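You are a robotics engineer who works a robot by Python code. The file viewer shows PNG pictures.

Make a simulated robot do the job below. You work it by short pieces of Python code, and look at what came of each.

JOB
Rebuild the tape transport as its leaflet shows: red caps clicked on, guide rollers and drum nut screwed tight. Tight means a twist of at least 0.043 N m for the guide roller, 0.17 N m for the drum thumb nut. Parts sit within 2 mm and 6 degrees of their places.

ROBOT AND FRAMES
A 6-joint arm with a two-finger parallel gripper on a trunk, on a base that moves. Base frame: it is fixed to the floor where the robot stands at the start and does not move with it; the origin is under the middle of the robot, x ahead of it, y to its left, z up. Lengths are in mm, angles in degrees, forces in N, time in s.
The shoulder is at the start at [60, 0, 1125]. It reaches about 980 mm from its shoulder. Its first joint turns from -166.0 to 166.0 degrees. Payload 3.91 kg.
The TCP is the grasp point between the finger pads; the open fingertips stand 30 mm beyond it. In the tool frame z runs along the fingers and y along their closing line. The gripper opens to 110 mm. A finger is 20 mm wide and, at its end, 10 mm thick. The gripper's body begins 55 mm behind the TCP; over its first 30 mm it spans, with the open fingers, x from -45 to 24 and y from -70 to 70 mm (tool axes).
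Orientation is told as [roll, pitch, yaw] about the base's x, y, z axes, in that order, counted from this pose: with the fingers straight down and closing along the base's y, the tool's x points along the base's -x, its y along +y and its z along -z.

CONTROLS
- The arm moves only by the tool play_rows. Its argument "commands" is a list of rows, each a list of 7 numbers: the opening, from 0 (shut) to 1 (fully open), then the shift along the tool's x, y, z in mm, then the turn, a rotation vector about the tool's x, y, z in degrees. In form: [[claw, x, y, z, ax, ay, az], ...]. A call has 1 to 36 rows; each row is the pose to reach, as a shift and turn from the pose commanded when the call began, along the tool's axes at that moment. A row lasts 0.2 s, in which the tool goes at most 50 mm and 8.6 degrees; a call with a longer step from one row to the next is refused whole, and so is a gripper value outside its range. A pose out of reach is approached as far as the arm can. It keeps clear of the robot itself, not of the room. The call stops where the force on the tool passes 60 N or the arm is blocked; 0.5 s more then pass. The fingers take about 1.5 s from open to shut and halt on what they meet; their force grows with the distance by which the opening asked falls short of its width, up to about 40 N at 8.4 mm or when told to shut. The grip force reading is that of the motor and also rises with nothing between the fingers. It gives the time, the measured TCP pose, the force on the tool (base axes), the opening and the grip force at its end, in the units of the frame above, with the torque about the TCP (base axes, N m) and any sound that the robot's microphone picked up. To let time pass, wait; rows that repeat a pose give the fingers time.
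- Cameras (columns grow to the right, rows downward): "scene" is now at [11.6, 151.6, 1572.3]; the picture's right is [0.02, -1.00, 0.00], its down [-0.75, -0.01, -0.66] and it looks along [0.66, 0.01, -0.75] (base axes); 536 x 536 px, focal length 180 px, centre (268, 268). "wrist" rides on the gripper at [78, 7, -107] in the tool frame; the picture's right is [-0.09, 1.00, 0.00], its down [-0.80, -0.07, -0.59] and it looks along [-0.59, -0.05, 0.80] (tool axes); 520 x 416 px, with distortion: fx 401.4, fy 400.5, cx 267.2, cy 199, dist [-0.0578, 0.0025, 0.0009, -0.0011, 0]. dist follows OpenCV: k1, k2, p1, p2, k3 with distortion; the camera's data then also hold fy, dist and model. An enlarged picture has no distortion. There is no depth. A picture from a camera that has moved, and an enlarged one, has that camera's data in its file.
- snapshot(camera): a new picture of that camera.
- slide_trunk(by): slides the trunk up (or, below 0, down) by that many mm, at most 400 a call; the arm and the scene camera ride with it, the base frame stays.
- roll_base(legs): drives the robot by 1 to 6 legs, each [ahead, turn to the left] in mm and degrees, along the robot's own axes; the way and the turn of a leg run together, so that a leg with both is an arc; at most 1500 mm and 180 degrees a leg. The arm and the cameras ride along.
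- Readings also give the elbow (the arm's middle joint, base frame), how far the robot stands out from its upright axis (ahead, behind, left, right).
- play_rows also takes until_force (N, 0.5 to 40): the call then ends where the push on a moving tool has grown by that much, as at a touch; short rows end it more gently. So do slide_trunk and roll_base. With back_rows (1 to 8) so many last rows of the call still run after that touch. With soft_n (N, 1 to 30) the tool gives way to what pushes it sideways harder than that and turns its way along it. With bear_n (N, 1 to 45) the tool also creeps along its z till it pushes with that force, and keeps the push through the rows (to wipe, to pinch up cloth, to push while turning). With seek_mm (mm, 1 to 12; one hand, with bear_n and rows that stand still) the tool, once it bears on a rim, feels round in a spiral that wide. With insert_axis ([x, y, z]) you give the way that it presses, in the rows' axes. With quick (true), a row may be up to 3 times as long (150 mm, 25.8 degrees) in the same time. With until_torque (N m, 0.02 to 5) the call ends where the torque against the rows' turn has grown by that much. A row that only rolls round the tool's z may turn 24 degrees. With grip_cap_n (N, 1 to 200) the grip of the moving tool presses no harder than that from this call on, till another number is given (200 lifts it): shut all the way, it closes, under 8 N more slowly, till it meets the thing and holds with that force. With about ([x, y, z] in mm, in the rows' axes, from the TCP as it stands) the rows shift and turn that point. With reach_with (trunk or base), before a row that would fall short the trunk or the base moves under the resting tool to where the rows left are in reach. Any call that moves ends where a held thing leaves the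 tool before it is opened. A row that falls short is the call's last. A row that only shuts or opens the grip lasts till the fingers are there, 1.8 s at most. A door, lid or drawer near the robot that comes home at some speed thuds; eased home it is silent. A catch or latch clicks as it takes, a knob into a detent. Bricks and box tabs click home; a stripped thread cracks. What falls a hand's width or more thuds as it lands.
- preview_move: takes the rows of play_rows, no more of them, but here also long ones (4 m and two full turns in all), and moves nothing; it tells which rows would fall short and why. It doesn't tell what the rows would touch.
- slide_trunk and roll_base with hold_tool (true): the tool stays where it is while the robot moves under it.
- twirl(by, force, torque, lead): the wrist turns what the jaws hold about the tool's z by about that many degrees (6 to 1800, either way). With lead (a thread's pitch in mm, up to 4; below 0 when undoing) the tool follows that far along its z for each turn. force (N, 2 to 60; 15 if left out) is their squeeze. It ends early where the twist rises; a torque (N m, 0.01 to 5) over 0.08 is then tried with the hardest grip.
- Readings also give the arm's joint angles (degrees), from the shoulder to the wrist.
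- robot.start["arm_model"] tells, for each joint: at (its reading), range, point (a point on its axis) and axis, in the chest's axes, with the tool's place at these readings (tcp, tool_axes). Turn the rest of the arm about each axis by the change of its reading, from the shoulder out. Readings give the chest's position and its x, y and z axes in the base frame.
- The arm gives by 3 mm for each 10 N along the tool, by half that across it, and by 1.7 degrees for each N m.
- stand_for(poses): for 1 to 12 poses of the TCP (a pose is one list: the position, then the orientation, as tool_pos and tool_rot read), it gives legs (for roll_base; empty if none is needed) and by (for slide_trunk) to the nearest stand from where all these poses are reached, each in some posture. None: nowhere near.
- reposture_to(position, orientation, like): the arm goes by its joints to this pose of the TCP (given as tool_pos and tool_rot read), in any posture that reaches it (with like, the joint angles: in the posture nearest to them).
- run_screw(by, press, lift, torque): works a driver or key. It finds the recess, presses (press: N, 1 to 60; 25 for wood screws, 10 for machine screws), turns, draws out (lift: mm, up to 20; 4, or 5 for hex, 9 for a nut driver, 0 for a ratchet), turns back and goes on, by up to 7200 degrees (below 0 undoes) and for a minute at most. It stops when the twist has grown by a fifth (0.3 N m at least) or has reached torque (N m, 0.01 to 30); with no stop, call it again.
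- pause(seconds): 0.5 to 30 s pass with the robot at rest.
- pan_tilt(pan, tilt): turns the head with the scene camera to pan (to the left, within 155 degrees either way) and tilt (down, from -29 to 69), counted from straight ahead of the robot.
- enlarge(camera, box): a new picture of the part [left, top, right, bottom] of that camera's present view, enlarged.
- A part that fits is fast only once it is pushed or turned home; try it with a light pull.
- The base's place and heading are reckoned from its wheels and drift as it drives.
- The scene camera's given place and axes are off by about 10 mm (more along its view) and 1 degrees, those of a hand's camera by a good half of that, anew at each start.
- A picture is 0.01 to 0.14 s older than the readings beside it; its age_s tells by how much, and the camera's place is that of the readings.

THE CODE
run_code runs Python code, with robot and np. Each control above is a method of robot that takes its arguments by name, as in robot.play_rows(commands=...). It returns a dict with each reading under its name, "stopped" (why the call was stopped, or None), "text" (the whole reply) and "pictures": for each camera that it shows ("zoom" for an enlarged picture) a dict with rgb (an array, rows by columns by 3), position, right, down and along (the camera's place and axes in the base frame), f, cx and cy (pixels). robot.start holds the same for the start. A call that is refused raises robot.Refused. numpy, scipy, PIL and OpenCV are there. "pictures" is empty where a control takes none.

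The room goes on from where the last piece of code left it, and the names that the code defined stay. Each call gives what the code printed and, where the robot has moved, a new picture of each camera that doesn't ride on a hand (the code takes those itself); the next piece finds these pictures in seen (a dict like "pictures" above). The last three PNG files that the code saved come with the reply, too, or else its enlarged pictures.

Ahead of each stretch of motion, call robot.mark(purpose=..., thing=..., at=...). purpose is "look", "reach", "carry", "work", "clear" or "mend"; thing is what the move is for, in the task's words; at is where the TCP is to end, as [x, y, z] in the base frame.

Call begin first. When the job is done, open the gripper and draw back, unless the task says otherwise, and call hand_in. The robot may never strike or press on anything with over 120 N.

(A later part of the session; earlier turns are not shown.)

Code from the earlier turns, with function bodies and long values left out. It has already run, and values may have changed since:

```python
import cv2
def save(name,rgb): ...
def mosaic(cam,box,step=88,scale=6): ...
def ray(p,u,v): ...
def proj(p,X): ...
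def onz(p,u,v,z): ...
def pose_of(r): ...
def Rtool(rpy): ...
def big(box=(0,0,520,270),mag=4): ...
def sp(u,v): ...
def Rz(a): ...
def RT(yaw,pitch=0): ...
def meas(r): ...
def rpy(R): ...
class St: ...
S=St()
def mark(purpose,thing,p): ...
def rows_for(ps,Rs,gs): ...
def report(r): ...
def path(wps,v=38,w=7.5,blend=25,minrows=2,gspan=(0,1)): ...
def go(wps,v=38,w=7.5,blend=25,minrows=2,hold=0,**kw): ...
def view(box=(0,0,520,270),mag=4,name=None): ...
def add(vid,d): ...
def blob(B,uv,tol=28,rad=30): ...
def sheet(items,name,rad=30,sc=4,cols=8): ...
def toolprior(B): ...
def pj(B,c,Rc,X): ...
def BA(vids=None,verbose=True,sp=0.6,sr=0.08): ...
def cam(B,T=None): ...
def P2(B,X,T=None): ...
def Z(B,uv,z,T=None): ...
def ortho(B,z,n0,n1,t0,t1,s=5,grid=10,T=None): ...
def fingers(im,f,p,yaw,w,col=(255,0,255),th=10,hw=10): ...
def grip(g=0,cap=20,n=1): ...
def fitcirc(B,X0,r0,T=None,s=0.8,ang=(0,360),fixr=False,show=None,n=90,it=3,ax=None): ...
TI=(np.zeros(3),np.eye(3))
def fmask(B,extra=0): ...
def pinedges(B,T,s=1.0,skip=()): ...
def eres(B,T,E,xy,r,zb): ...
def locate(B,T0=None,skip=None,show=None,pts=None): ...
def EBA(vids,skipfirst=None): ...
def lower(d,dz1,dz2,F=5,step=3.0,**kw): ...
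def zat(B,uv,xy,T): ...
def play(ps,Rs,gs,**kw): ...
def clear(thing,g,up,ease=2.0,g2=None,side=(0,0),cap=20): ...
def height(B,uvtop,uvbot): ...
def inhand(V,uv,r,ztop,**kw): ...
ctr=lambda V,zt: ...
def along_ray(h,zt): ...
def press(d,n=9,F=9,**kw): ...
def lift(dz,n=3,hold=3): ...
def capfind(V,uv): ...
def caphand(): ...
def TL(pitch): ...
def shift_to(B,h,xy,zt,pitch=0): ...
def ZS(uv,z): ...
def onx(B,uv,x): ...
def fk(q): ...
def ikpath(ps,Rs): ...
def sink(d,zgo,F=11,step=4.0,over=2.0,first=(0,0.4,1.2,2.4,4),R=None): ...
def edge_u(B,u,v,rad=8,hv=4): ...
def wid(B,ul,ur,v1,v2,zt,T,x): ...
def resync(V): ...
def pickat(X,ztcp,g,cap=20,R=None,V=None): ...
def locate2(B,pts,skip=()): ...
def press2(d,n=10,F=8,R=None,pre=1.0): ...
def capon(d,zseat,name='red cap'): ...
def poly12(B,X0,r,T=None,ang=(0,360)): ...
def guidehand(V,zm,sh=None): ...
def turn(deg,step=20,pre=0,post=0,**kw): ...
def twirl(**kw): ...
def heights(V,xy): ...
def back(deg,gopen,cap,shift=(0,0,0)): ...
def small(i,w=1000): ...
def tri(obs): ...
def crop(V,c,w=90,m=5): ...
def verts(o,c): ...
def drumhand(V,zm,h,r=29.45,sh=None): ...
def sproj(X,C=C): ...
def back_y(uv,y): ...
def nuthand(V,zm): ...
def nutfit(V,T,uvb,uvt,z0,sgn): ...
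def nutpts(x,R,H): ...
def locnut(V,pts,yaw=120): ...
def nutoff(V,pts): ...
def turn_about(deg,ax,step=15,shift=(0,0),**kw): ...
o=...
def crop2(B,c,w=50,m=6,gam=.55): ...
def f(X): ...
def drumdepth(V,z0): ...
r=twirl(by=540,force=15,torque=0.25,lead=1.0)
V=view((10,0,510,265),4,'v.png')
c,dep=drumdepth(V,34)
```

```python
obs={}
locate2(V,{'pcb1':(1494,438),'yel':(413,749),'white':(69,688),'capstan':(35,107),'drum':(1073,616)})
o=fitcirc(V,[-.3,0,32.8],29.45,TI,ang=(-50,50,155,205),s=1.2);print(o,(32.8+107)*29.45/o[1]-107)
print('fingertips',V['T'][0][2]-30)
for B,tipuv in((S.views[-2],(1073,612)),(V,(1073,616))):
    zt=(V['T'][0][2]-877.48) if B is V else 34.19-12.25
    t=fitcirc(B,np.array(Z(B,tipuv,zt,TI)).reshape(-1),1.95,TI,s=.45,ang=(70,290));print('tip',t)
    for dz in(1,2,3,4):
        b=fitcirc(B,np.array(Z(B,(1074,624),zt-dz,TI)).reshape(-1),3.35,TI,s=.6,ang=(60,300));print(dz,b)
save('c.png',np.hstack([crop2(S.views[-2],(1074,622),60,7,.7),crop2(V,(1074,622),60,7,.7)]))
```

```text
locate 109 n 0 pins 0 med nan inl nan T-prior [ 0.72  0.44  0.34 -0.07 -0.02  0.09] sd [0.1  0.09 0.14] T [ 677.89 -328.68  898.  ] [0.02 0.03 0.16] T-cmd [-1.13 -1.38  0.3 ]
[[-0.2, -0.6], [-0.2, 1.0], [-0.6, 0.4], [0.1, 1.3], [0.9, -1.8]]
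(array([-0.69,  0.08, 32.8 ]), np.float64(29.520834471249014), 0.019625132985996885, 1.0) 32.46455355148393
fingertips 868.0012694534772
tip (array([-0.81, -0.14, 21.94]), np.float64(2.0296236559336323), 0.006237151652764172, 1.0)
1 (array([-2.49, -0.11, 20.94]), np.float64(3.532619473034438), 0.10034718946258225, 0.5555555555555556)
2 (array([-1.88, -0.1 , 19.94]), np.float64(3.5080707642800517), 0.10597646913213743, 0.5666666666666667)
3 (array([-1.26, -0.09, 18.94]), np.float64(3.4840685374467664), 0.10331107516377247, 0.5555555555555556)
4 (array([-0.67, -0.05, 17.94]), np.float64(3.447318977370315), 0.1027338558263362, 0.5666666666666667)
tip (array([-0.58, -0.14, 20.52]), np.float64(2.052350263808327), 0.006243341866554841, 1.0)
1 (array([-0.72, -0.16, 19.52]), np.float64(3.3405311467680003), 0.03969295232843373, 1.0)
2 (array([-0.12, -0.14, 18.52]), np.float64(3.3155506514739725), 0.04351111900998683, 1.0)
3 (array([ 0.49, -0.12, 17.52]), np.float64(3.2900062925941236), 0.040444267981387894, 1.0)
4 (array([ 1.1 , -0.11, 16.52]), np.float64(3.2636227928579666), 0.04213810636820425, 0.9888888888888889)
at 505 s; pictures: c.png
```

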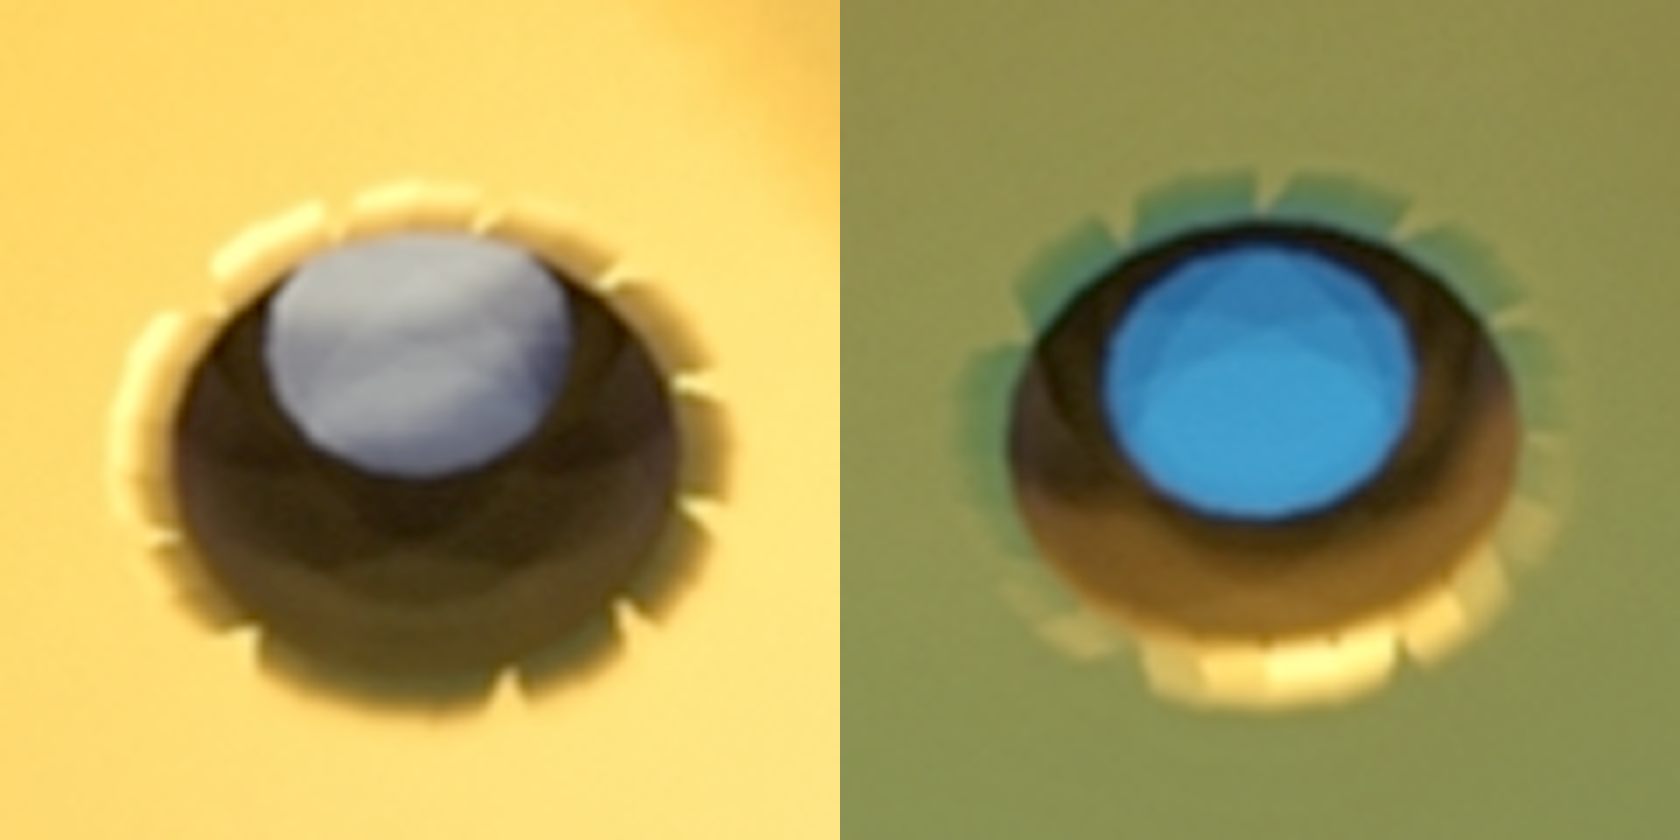

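```python
r=twirl(by=270,force=15,torque=0.25,lead=1.0)
V=view((10,0,510,265),4,'v.png')
save('c.png',np.hstack([crop2(S.views[-2],(1074,622),60,7,.7),crop2(V,(1074,622),60,7,.7)]))
```

```text
clock: 532.0
tool_pos: [753.0, 29.0, 897.9]
tool_rot: [0.1, -0.2, -26.6]
wrist_force: [0.6, 0.5, -0.3]
mean force: [0.11, -0.35, 0.15]
wrist_torque: [0.02, -0.04, 0.0]
gripper_width: 38.0
gripper_force: 0.0
joint angles: [20.3, 42.8, 0.0, 104.2, 0.0, 32.8, 34.5]
elbow: [520.0, -3.3, 1391.4]
trunk travel left (down, up): [-550.0, 60.0]
robot x, y, heading: [170.5, -71.3, 28.0]
stands out: [620.0, 260.0, 263.0, 263.0]
chest position: [171.8, -71.3, 1124.9]
chest axes: [[0.8817, 0.4718, -0.0002], [-0.4718, 0.8817, 0.0], [0.0002, 0.0001, 1.0]]
head pan, tilt: [1.0, 48.8]
stops so far: 1
fingers rolled: 230.0
strokes: 4
stopped: the twist at the wrist rose to the torque asked for
[ 677.9  -329.09  897.9 ] [  0.1  -0.2 -54.7]
at 532 s; pictures: scene, v.png, c.png
```

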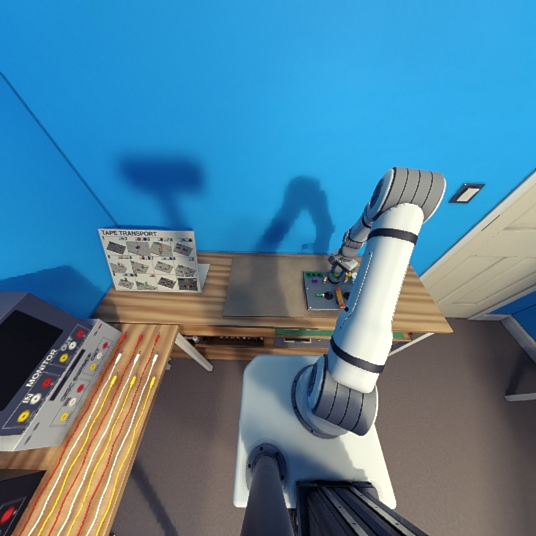

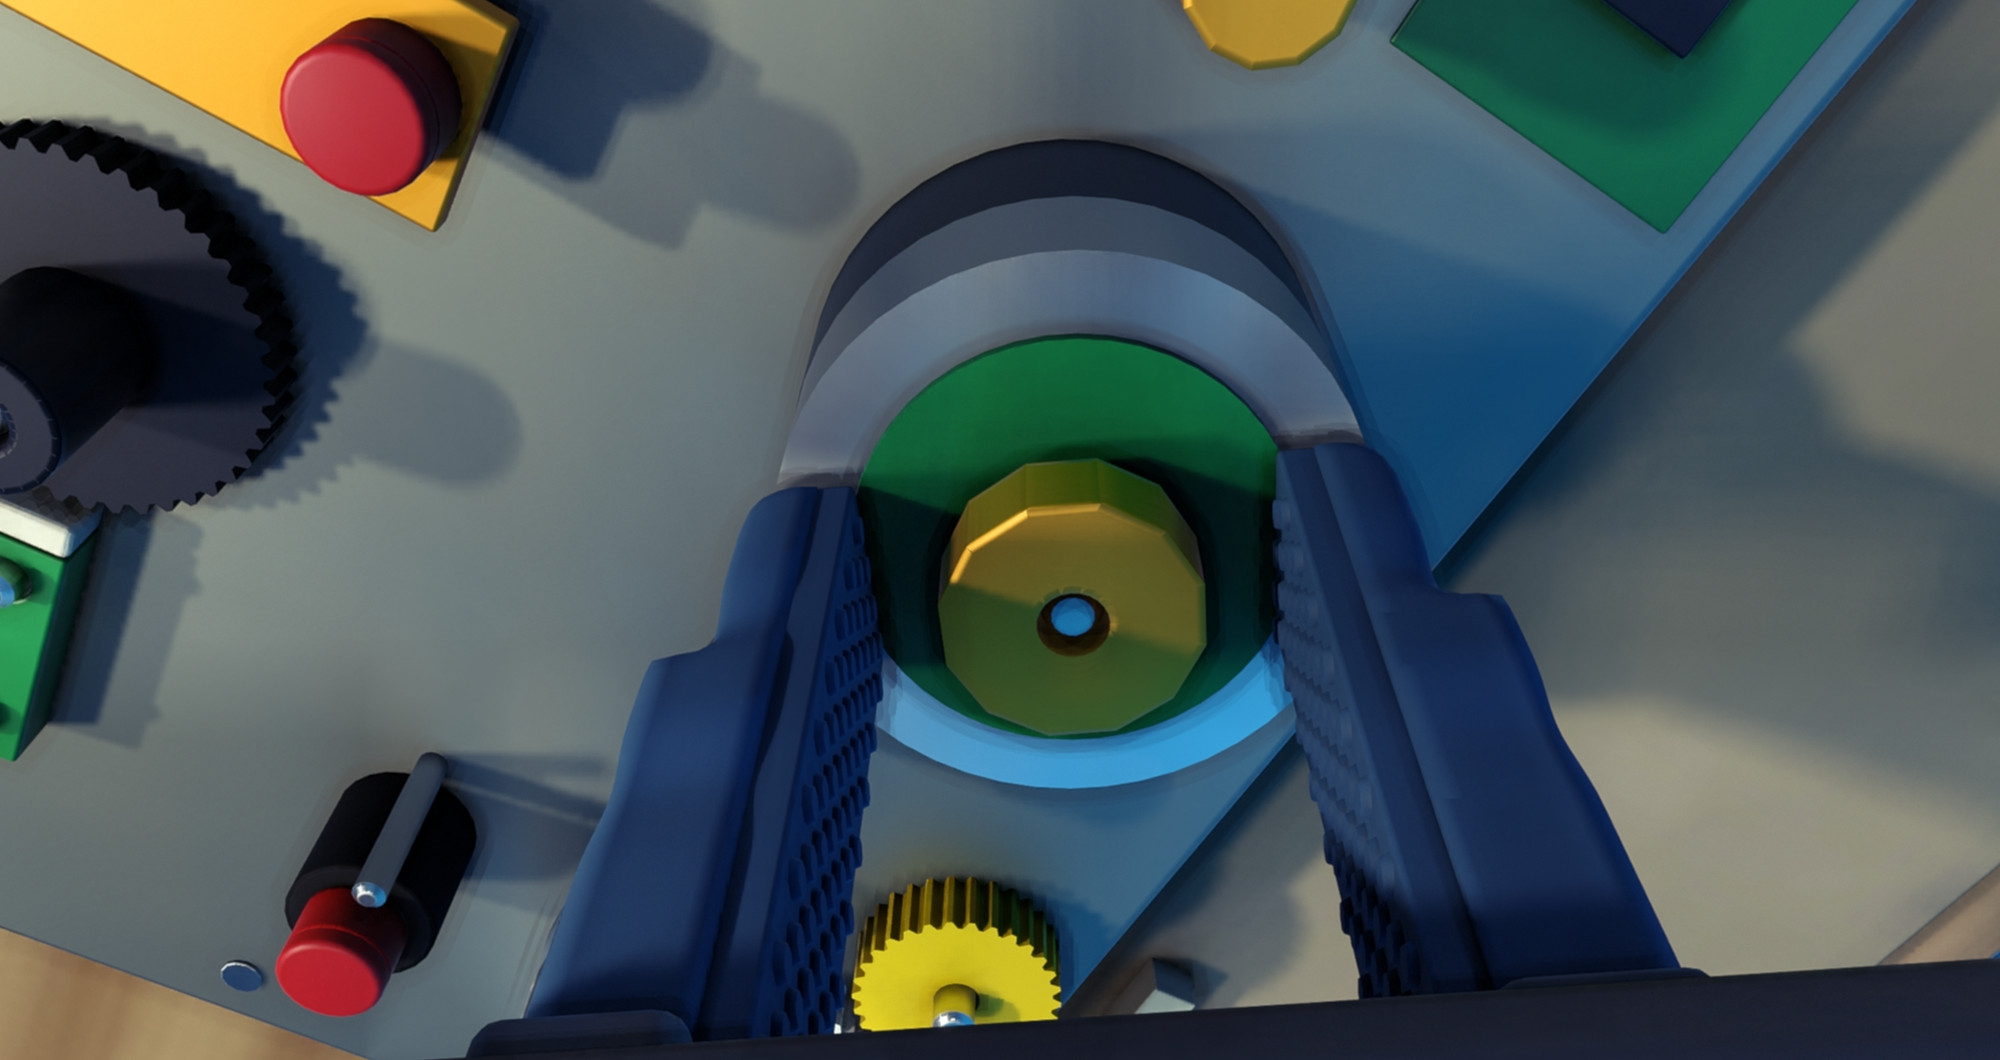

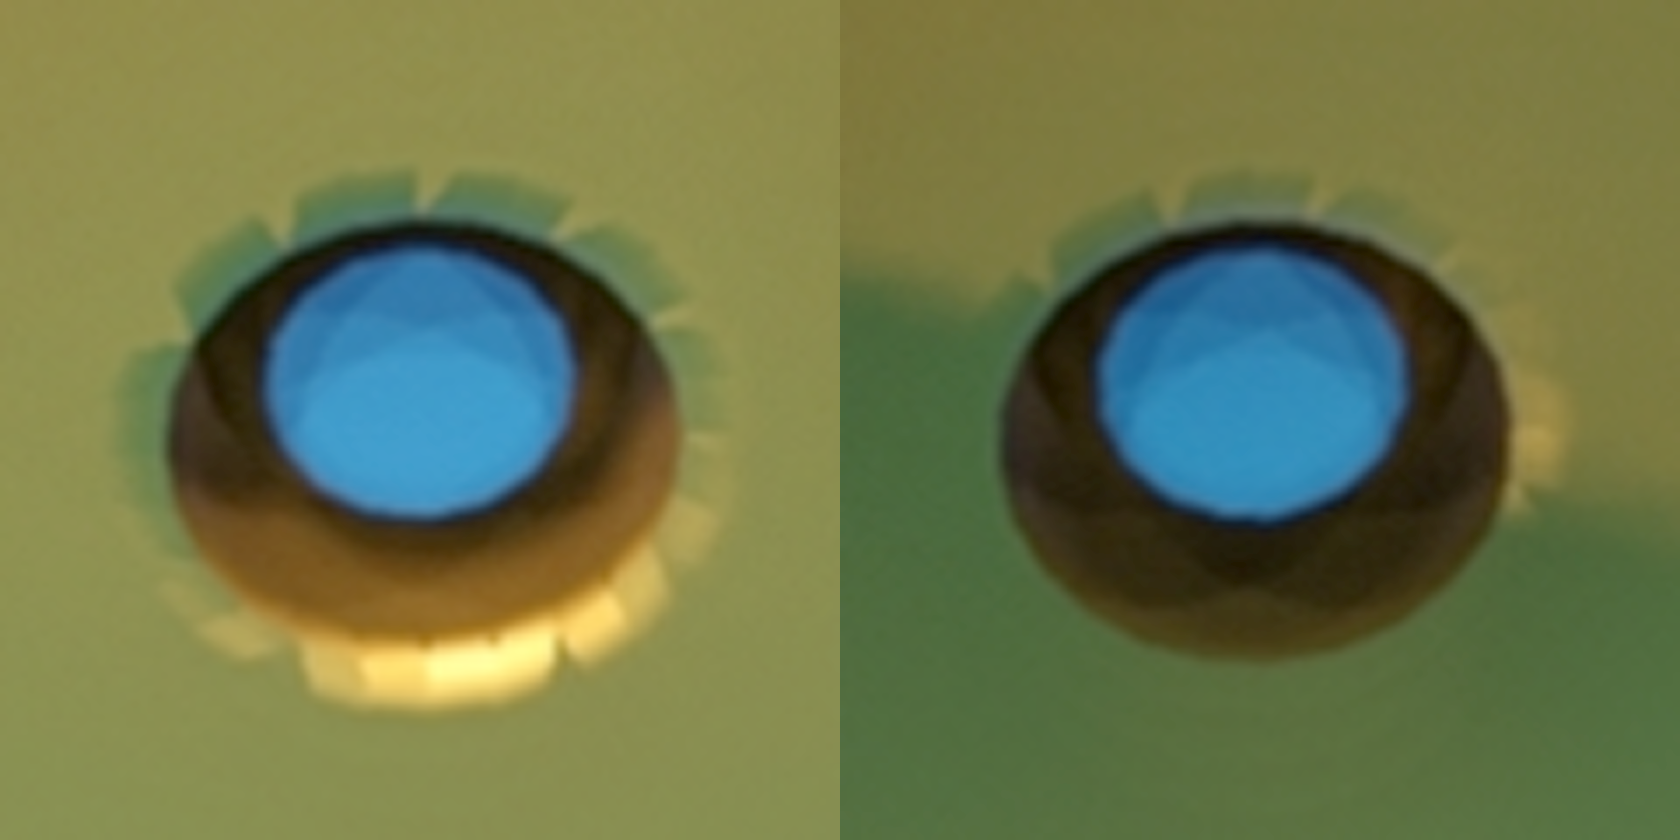

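```python
end=np.array([520.,-320.,1030.])
mark('clear','drum thumb nut',end)
r=go([(S.p+[0,0,45],None,42),(end,RT(0),100)],v=36,blend=25,hold=1)
V=view((10,0,510,265),4,'v.png')
```

```text
t 535.0 meas [ 517.66 -321.98 1029.9 ] [-0.  -0.4 -0.1] cmd [ 520. -320. 1030.] [0. 0. 0.] F [ 0.13 -0.18  0.2 ] T [ 0.03 -0.01  0.02] w 103.3 gf 0.1
   > joints allow a turn about the tool's z of: [200.0, -140.0]
at 535 s; pictures: scene, v.png
```

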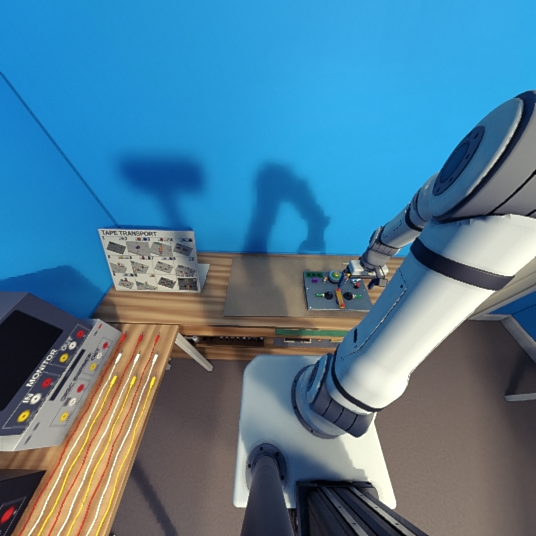

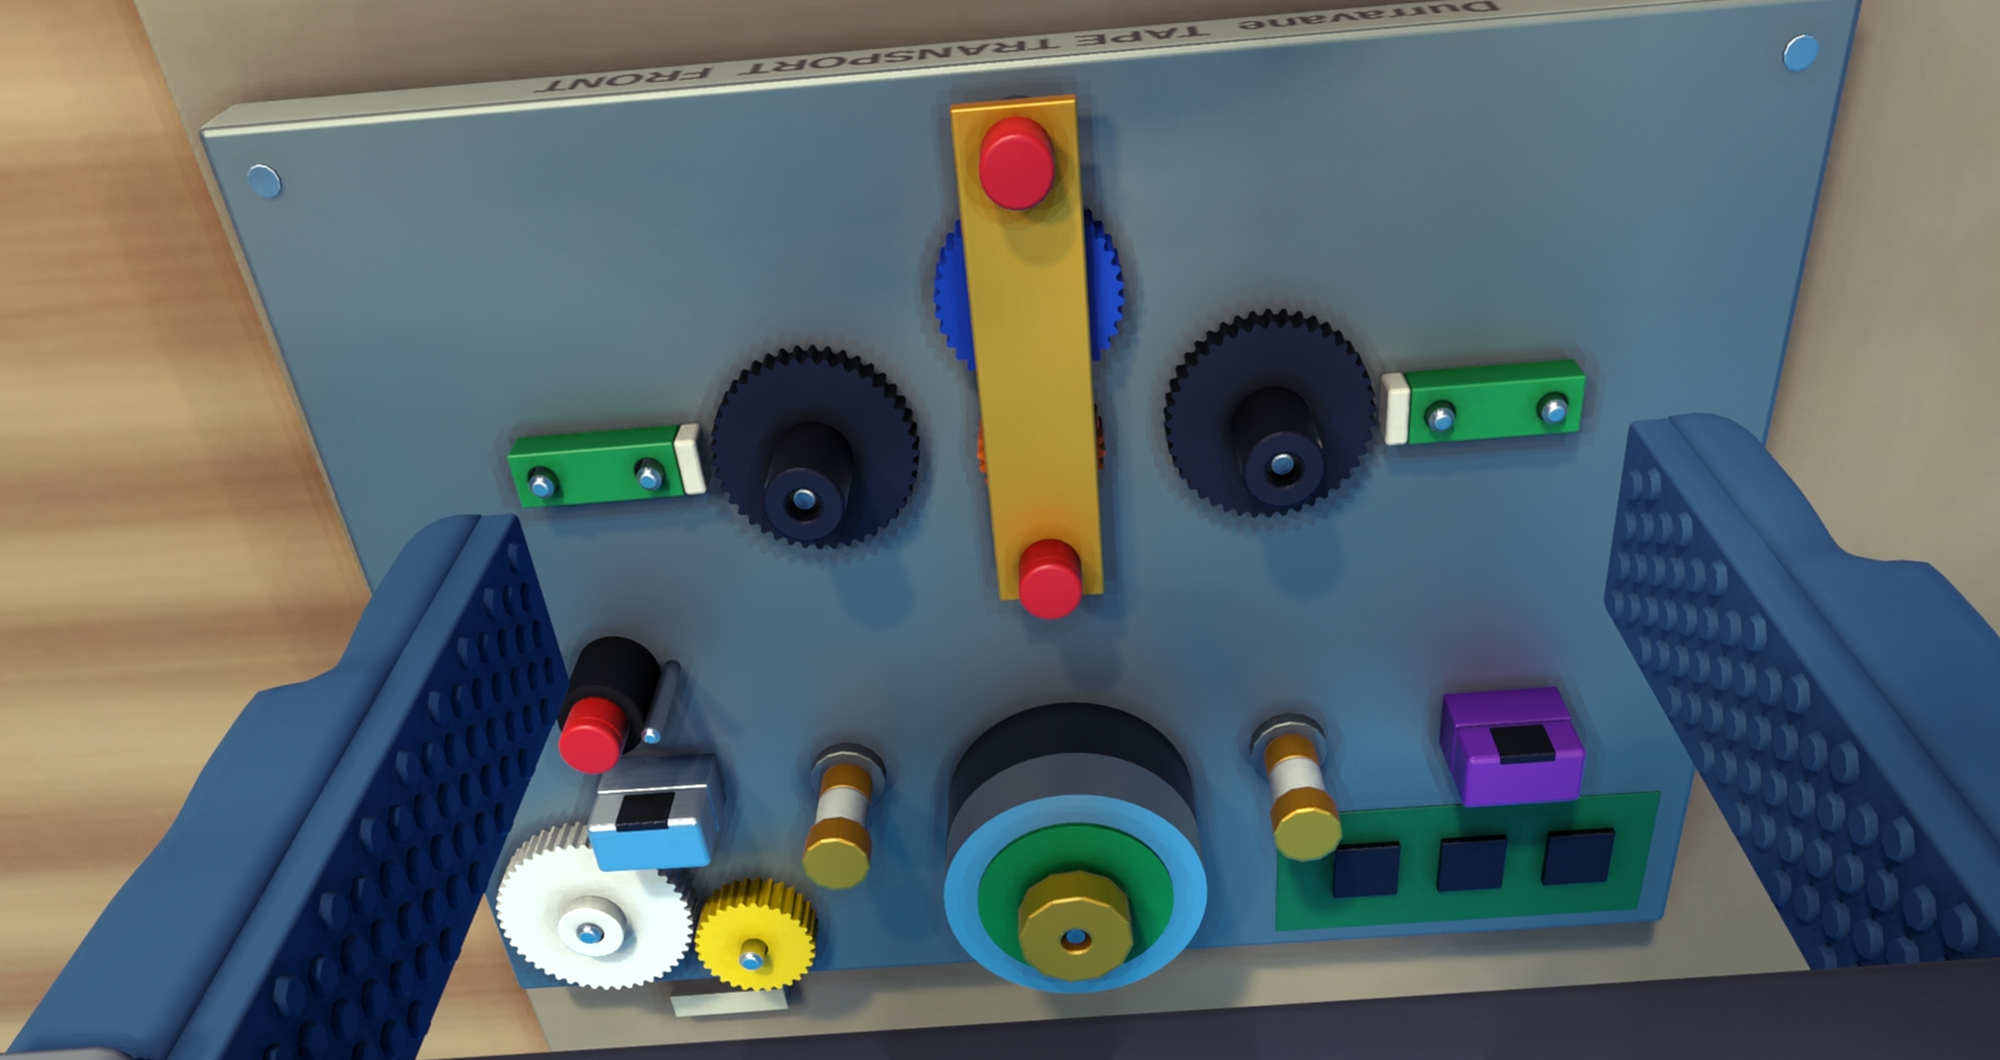

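```python
z1=robot.enlarge(camera='scene',box=[155,274,203,296])['pictures']['zoom']['rgb']
z2=robot.enlarge(camera='scene',box=[295,255,385,320])['pictures']['zoom']['rgb']
z3=robot.enlarge(camera='scene',box=[215,235,395,335])['pictures']['zoom']['rgb']
up=lambda im,w:cv2.resize(im,(w,int(im.shape[0]*w/im.shape[1])),interpolation=cv2.INTER_CUBIC)
save('leaf.png',up(z1,1600));save('deck.png',up(z2,1300));save('mat.png',up(z3,1300))
```

```text
at 535 s; pictures: leaf.png, deck.png, mat.png
```

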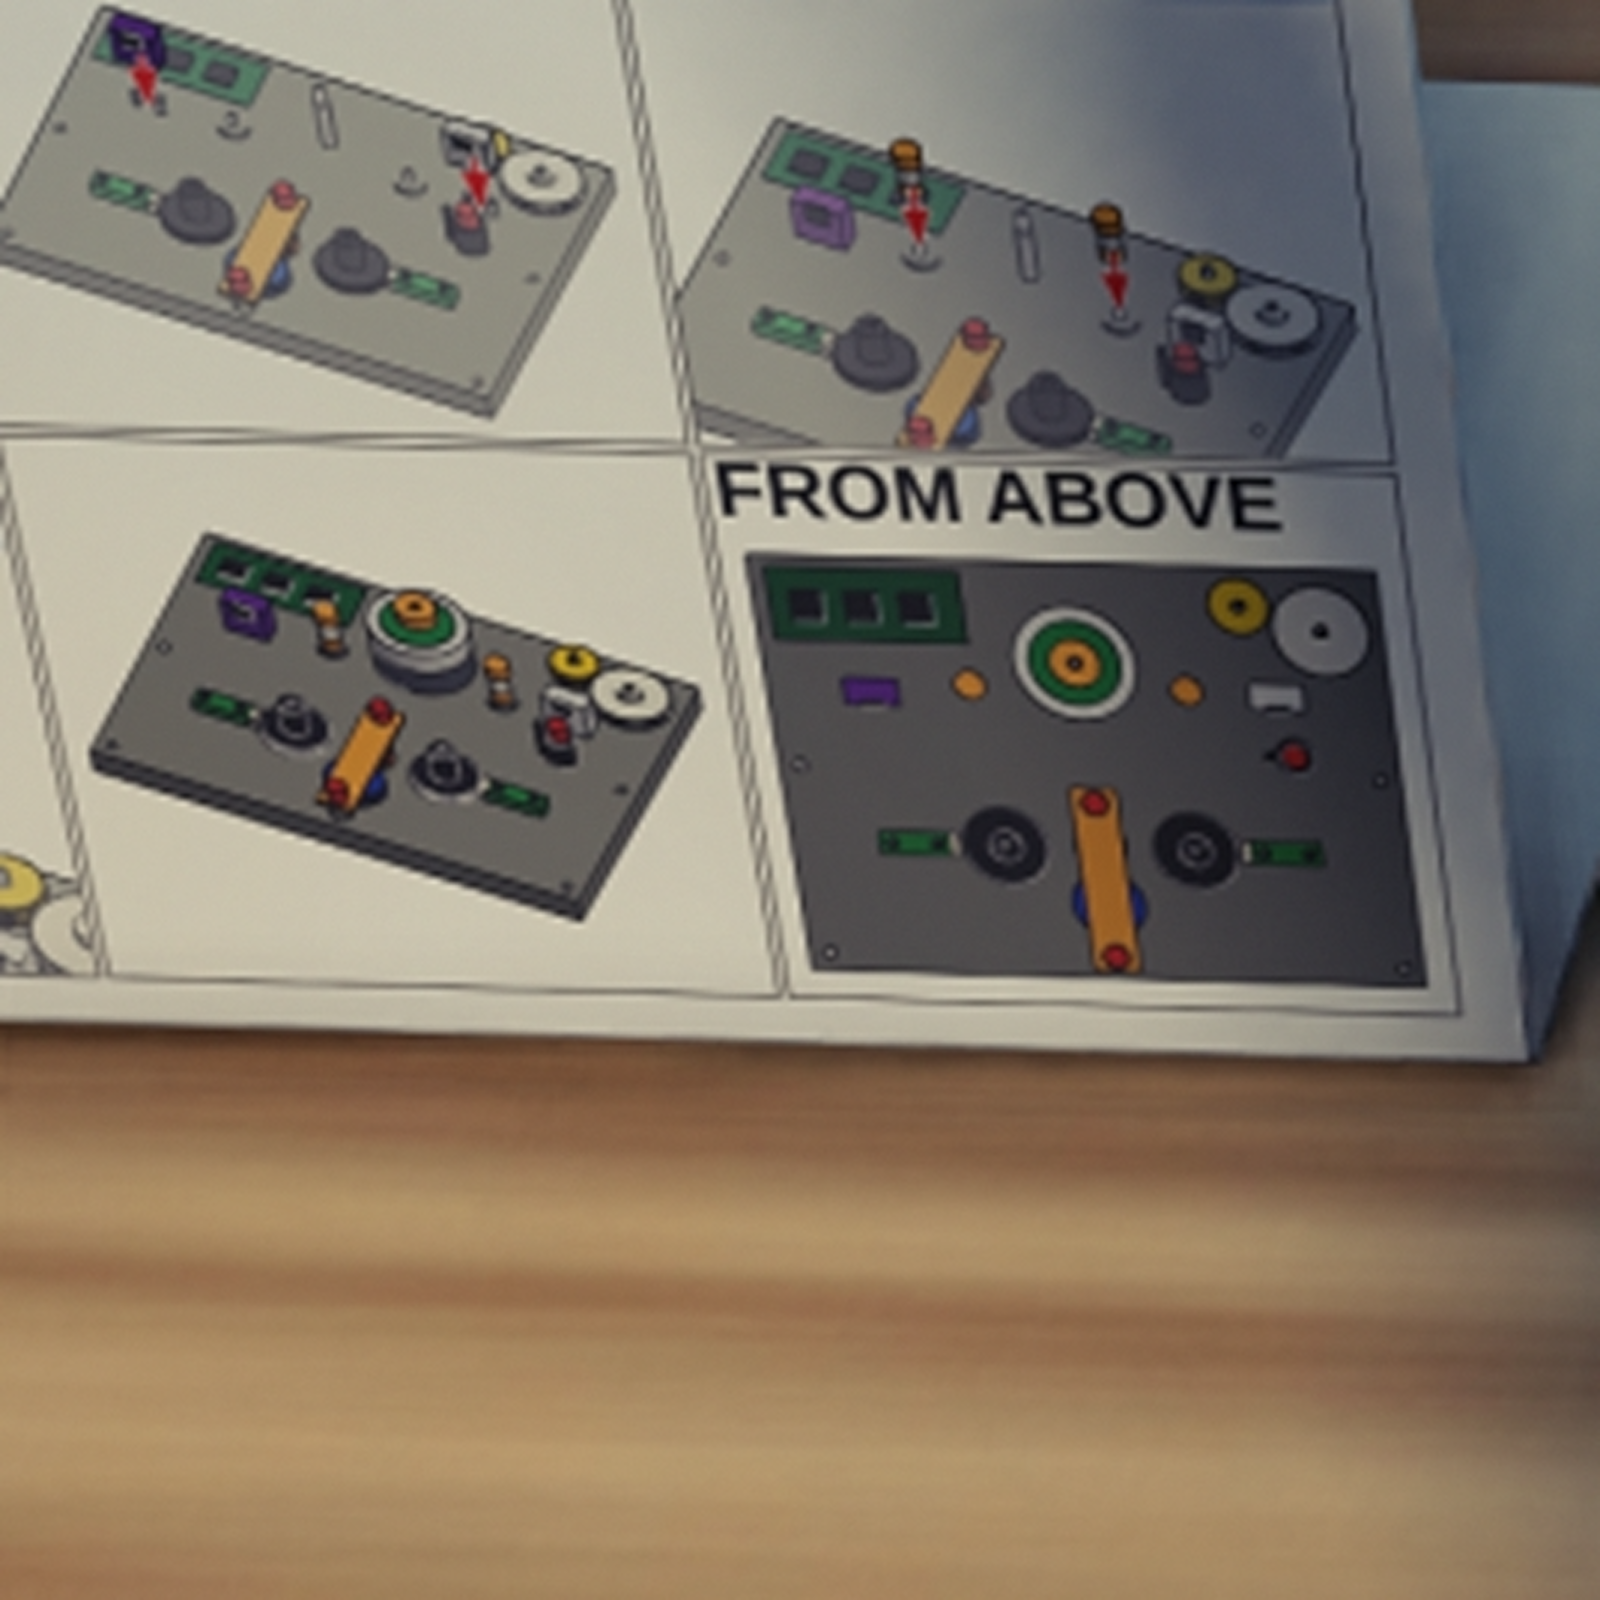

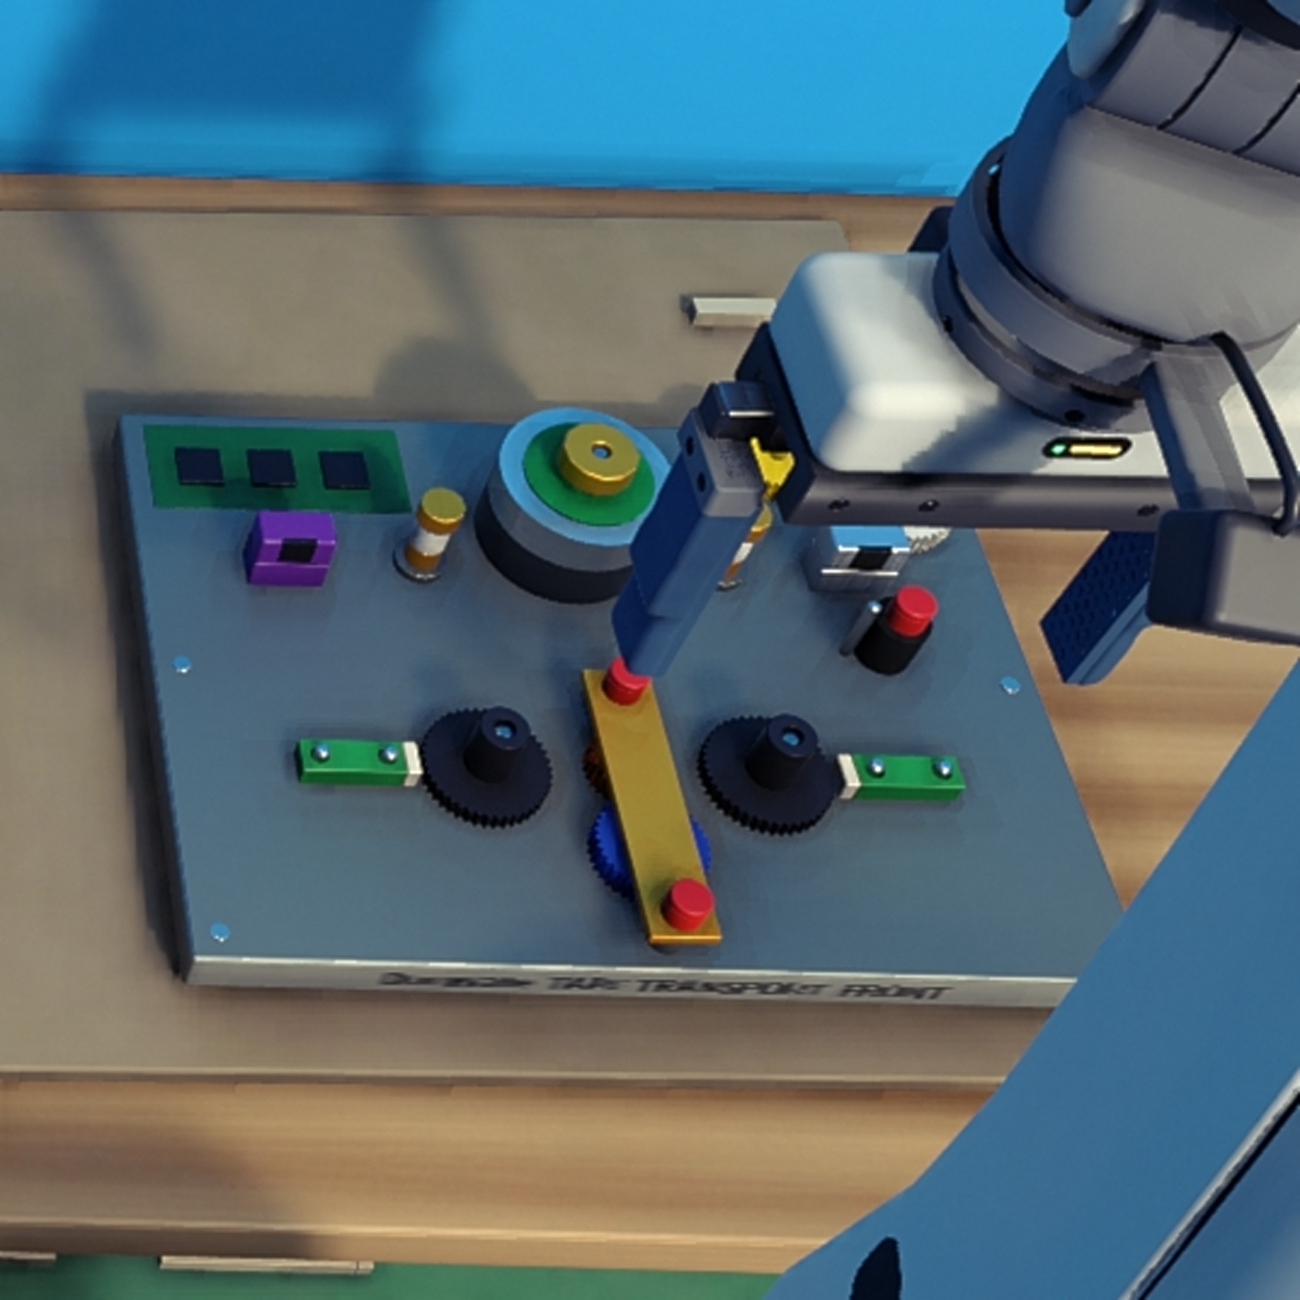

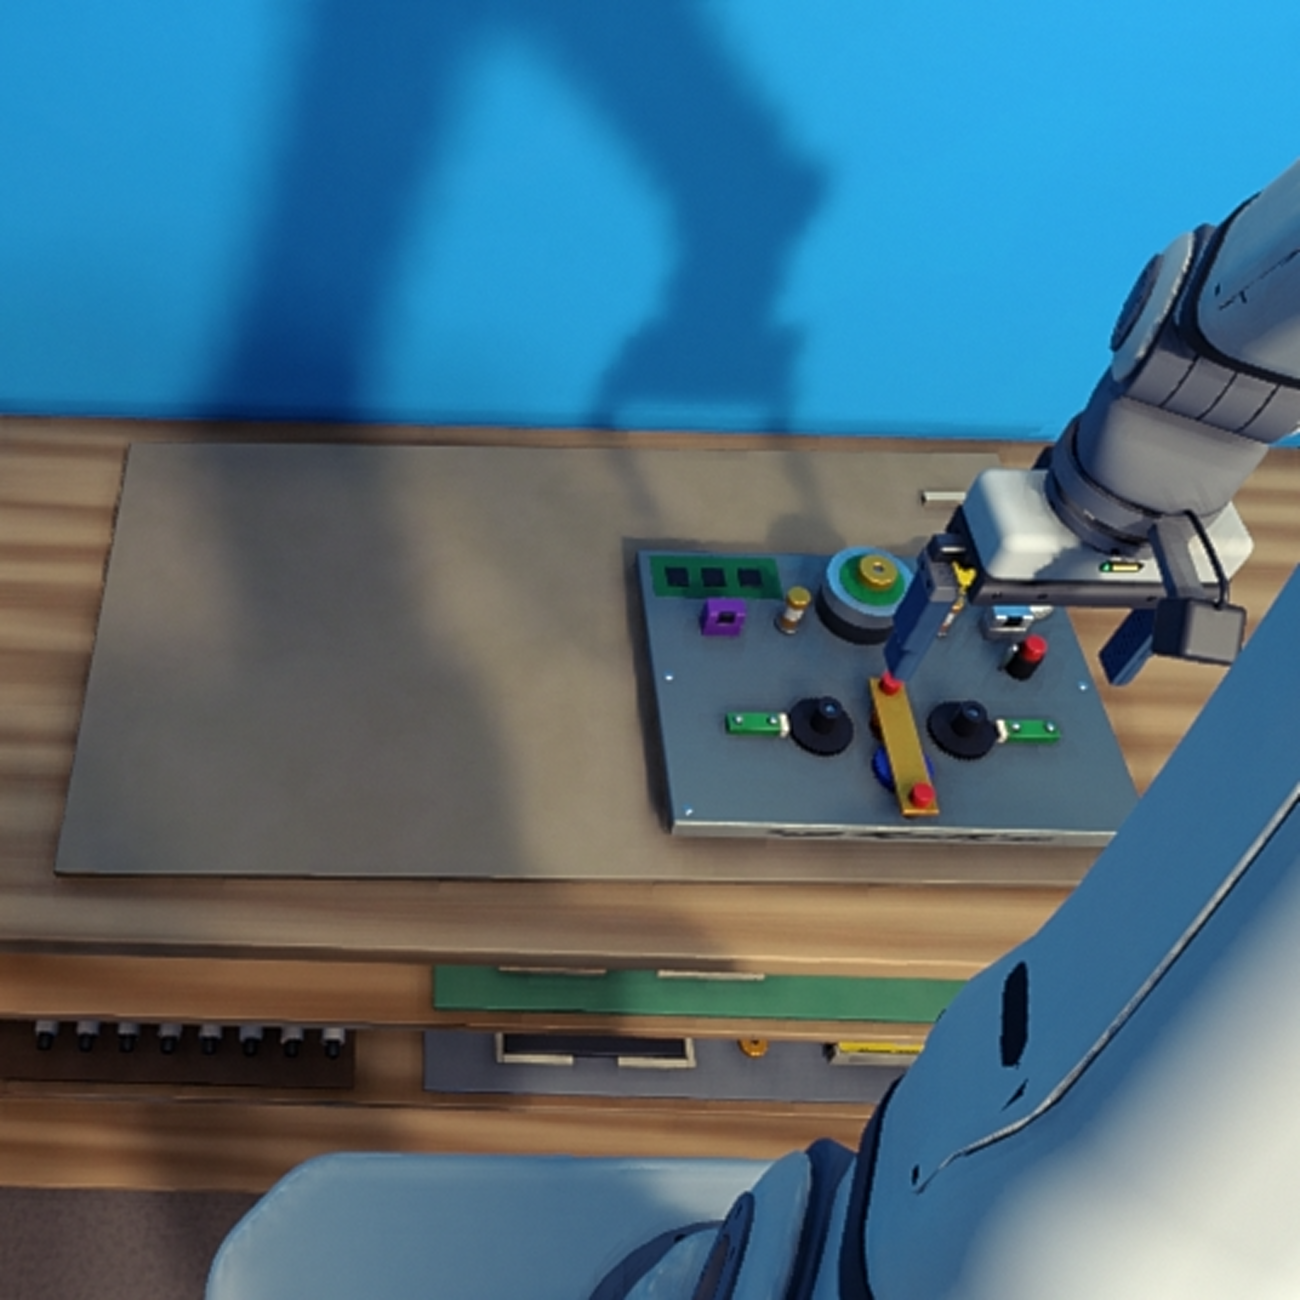

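Request:
hand_in()

```text
Handed in.
```

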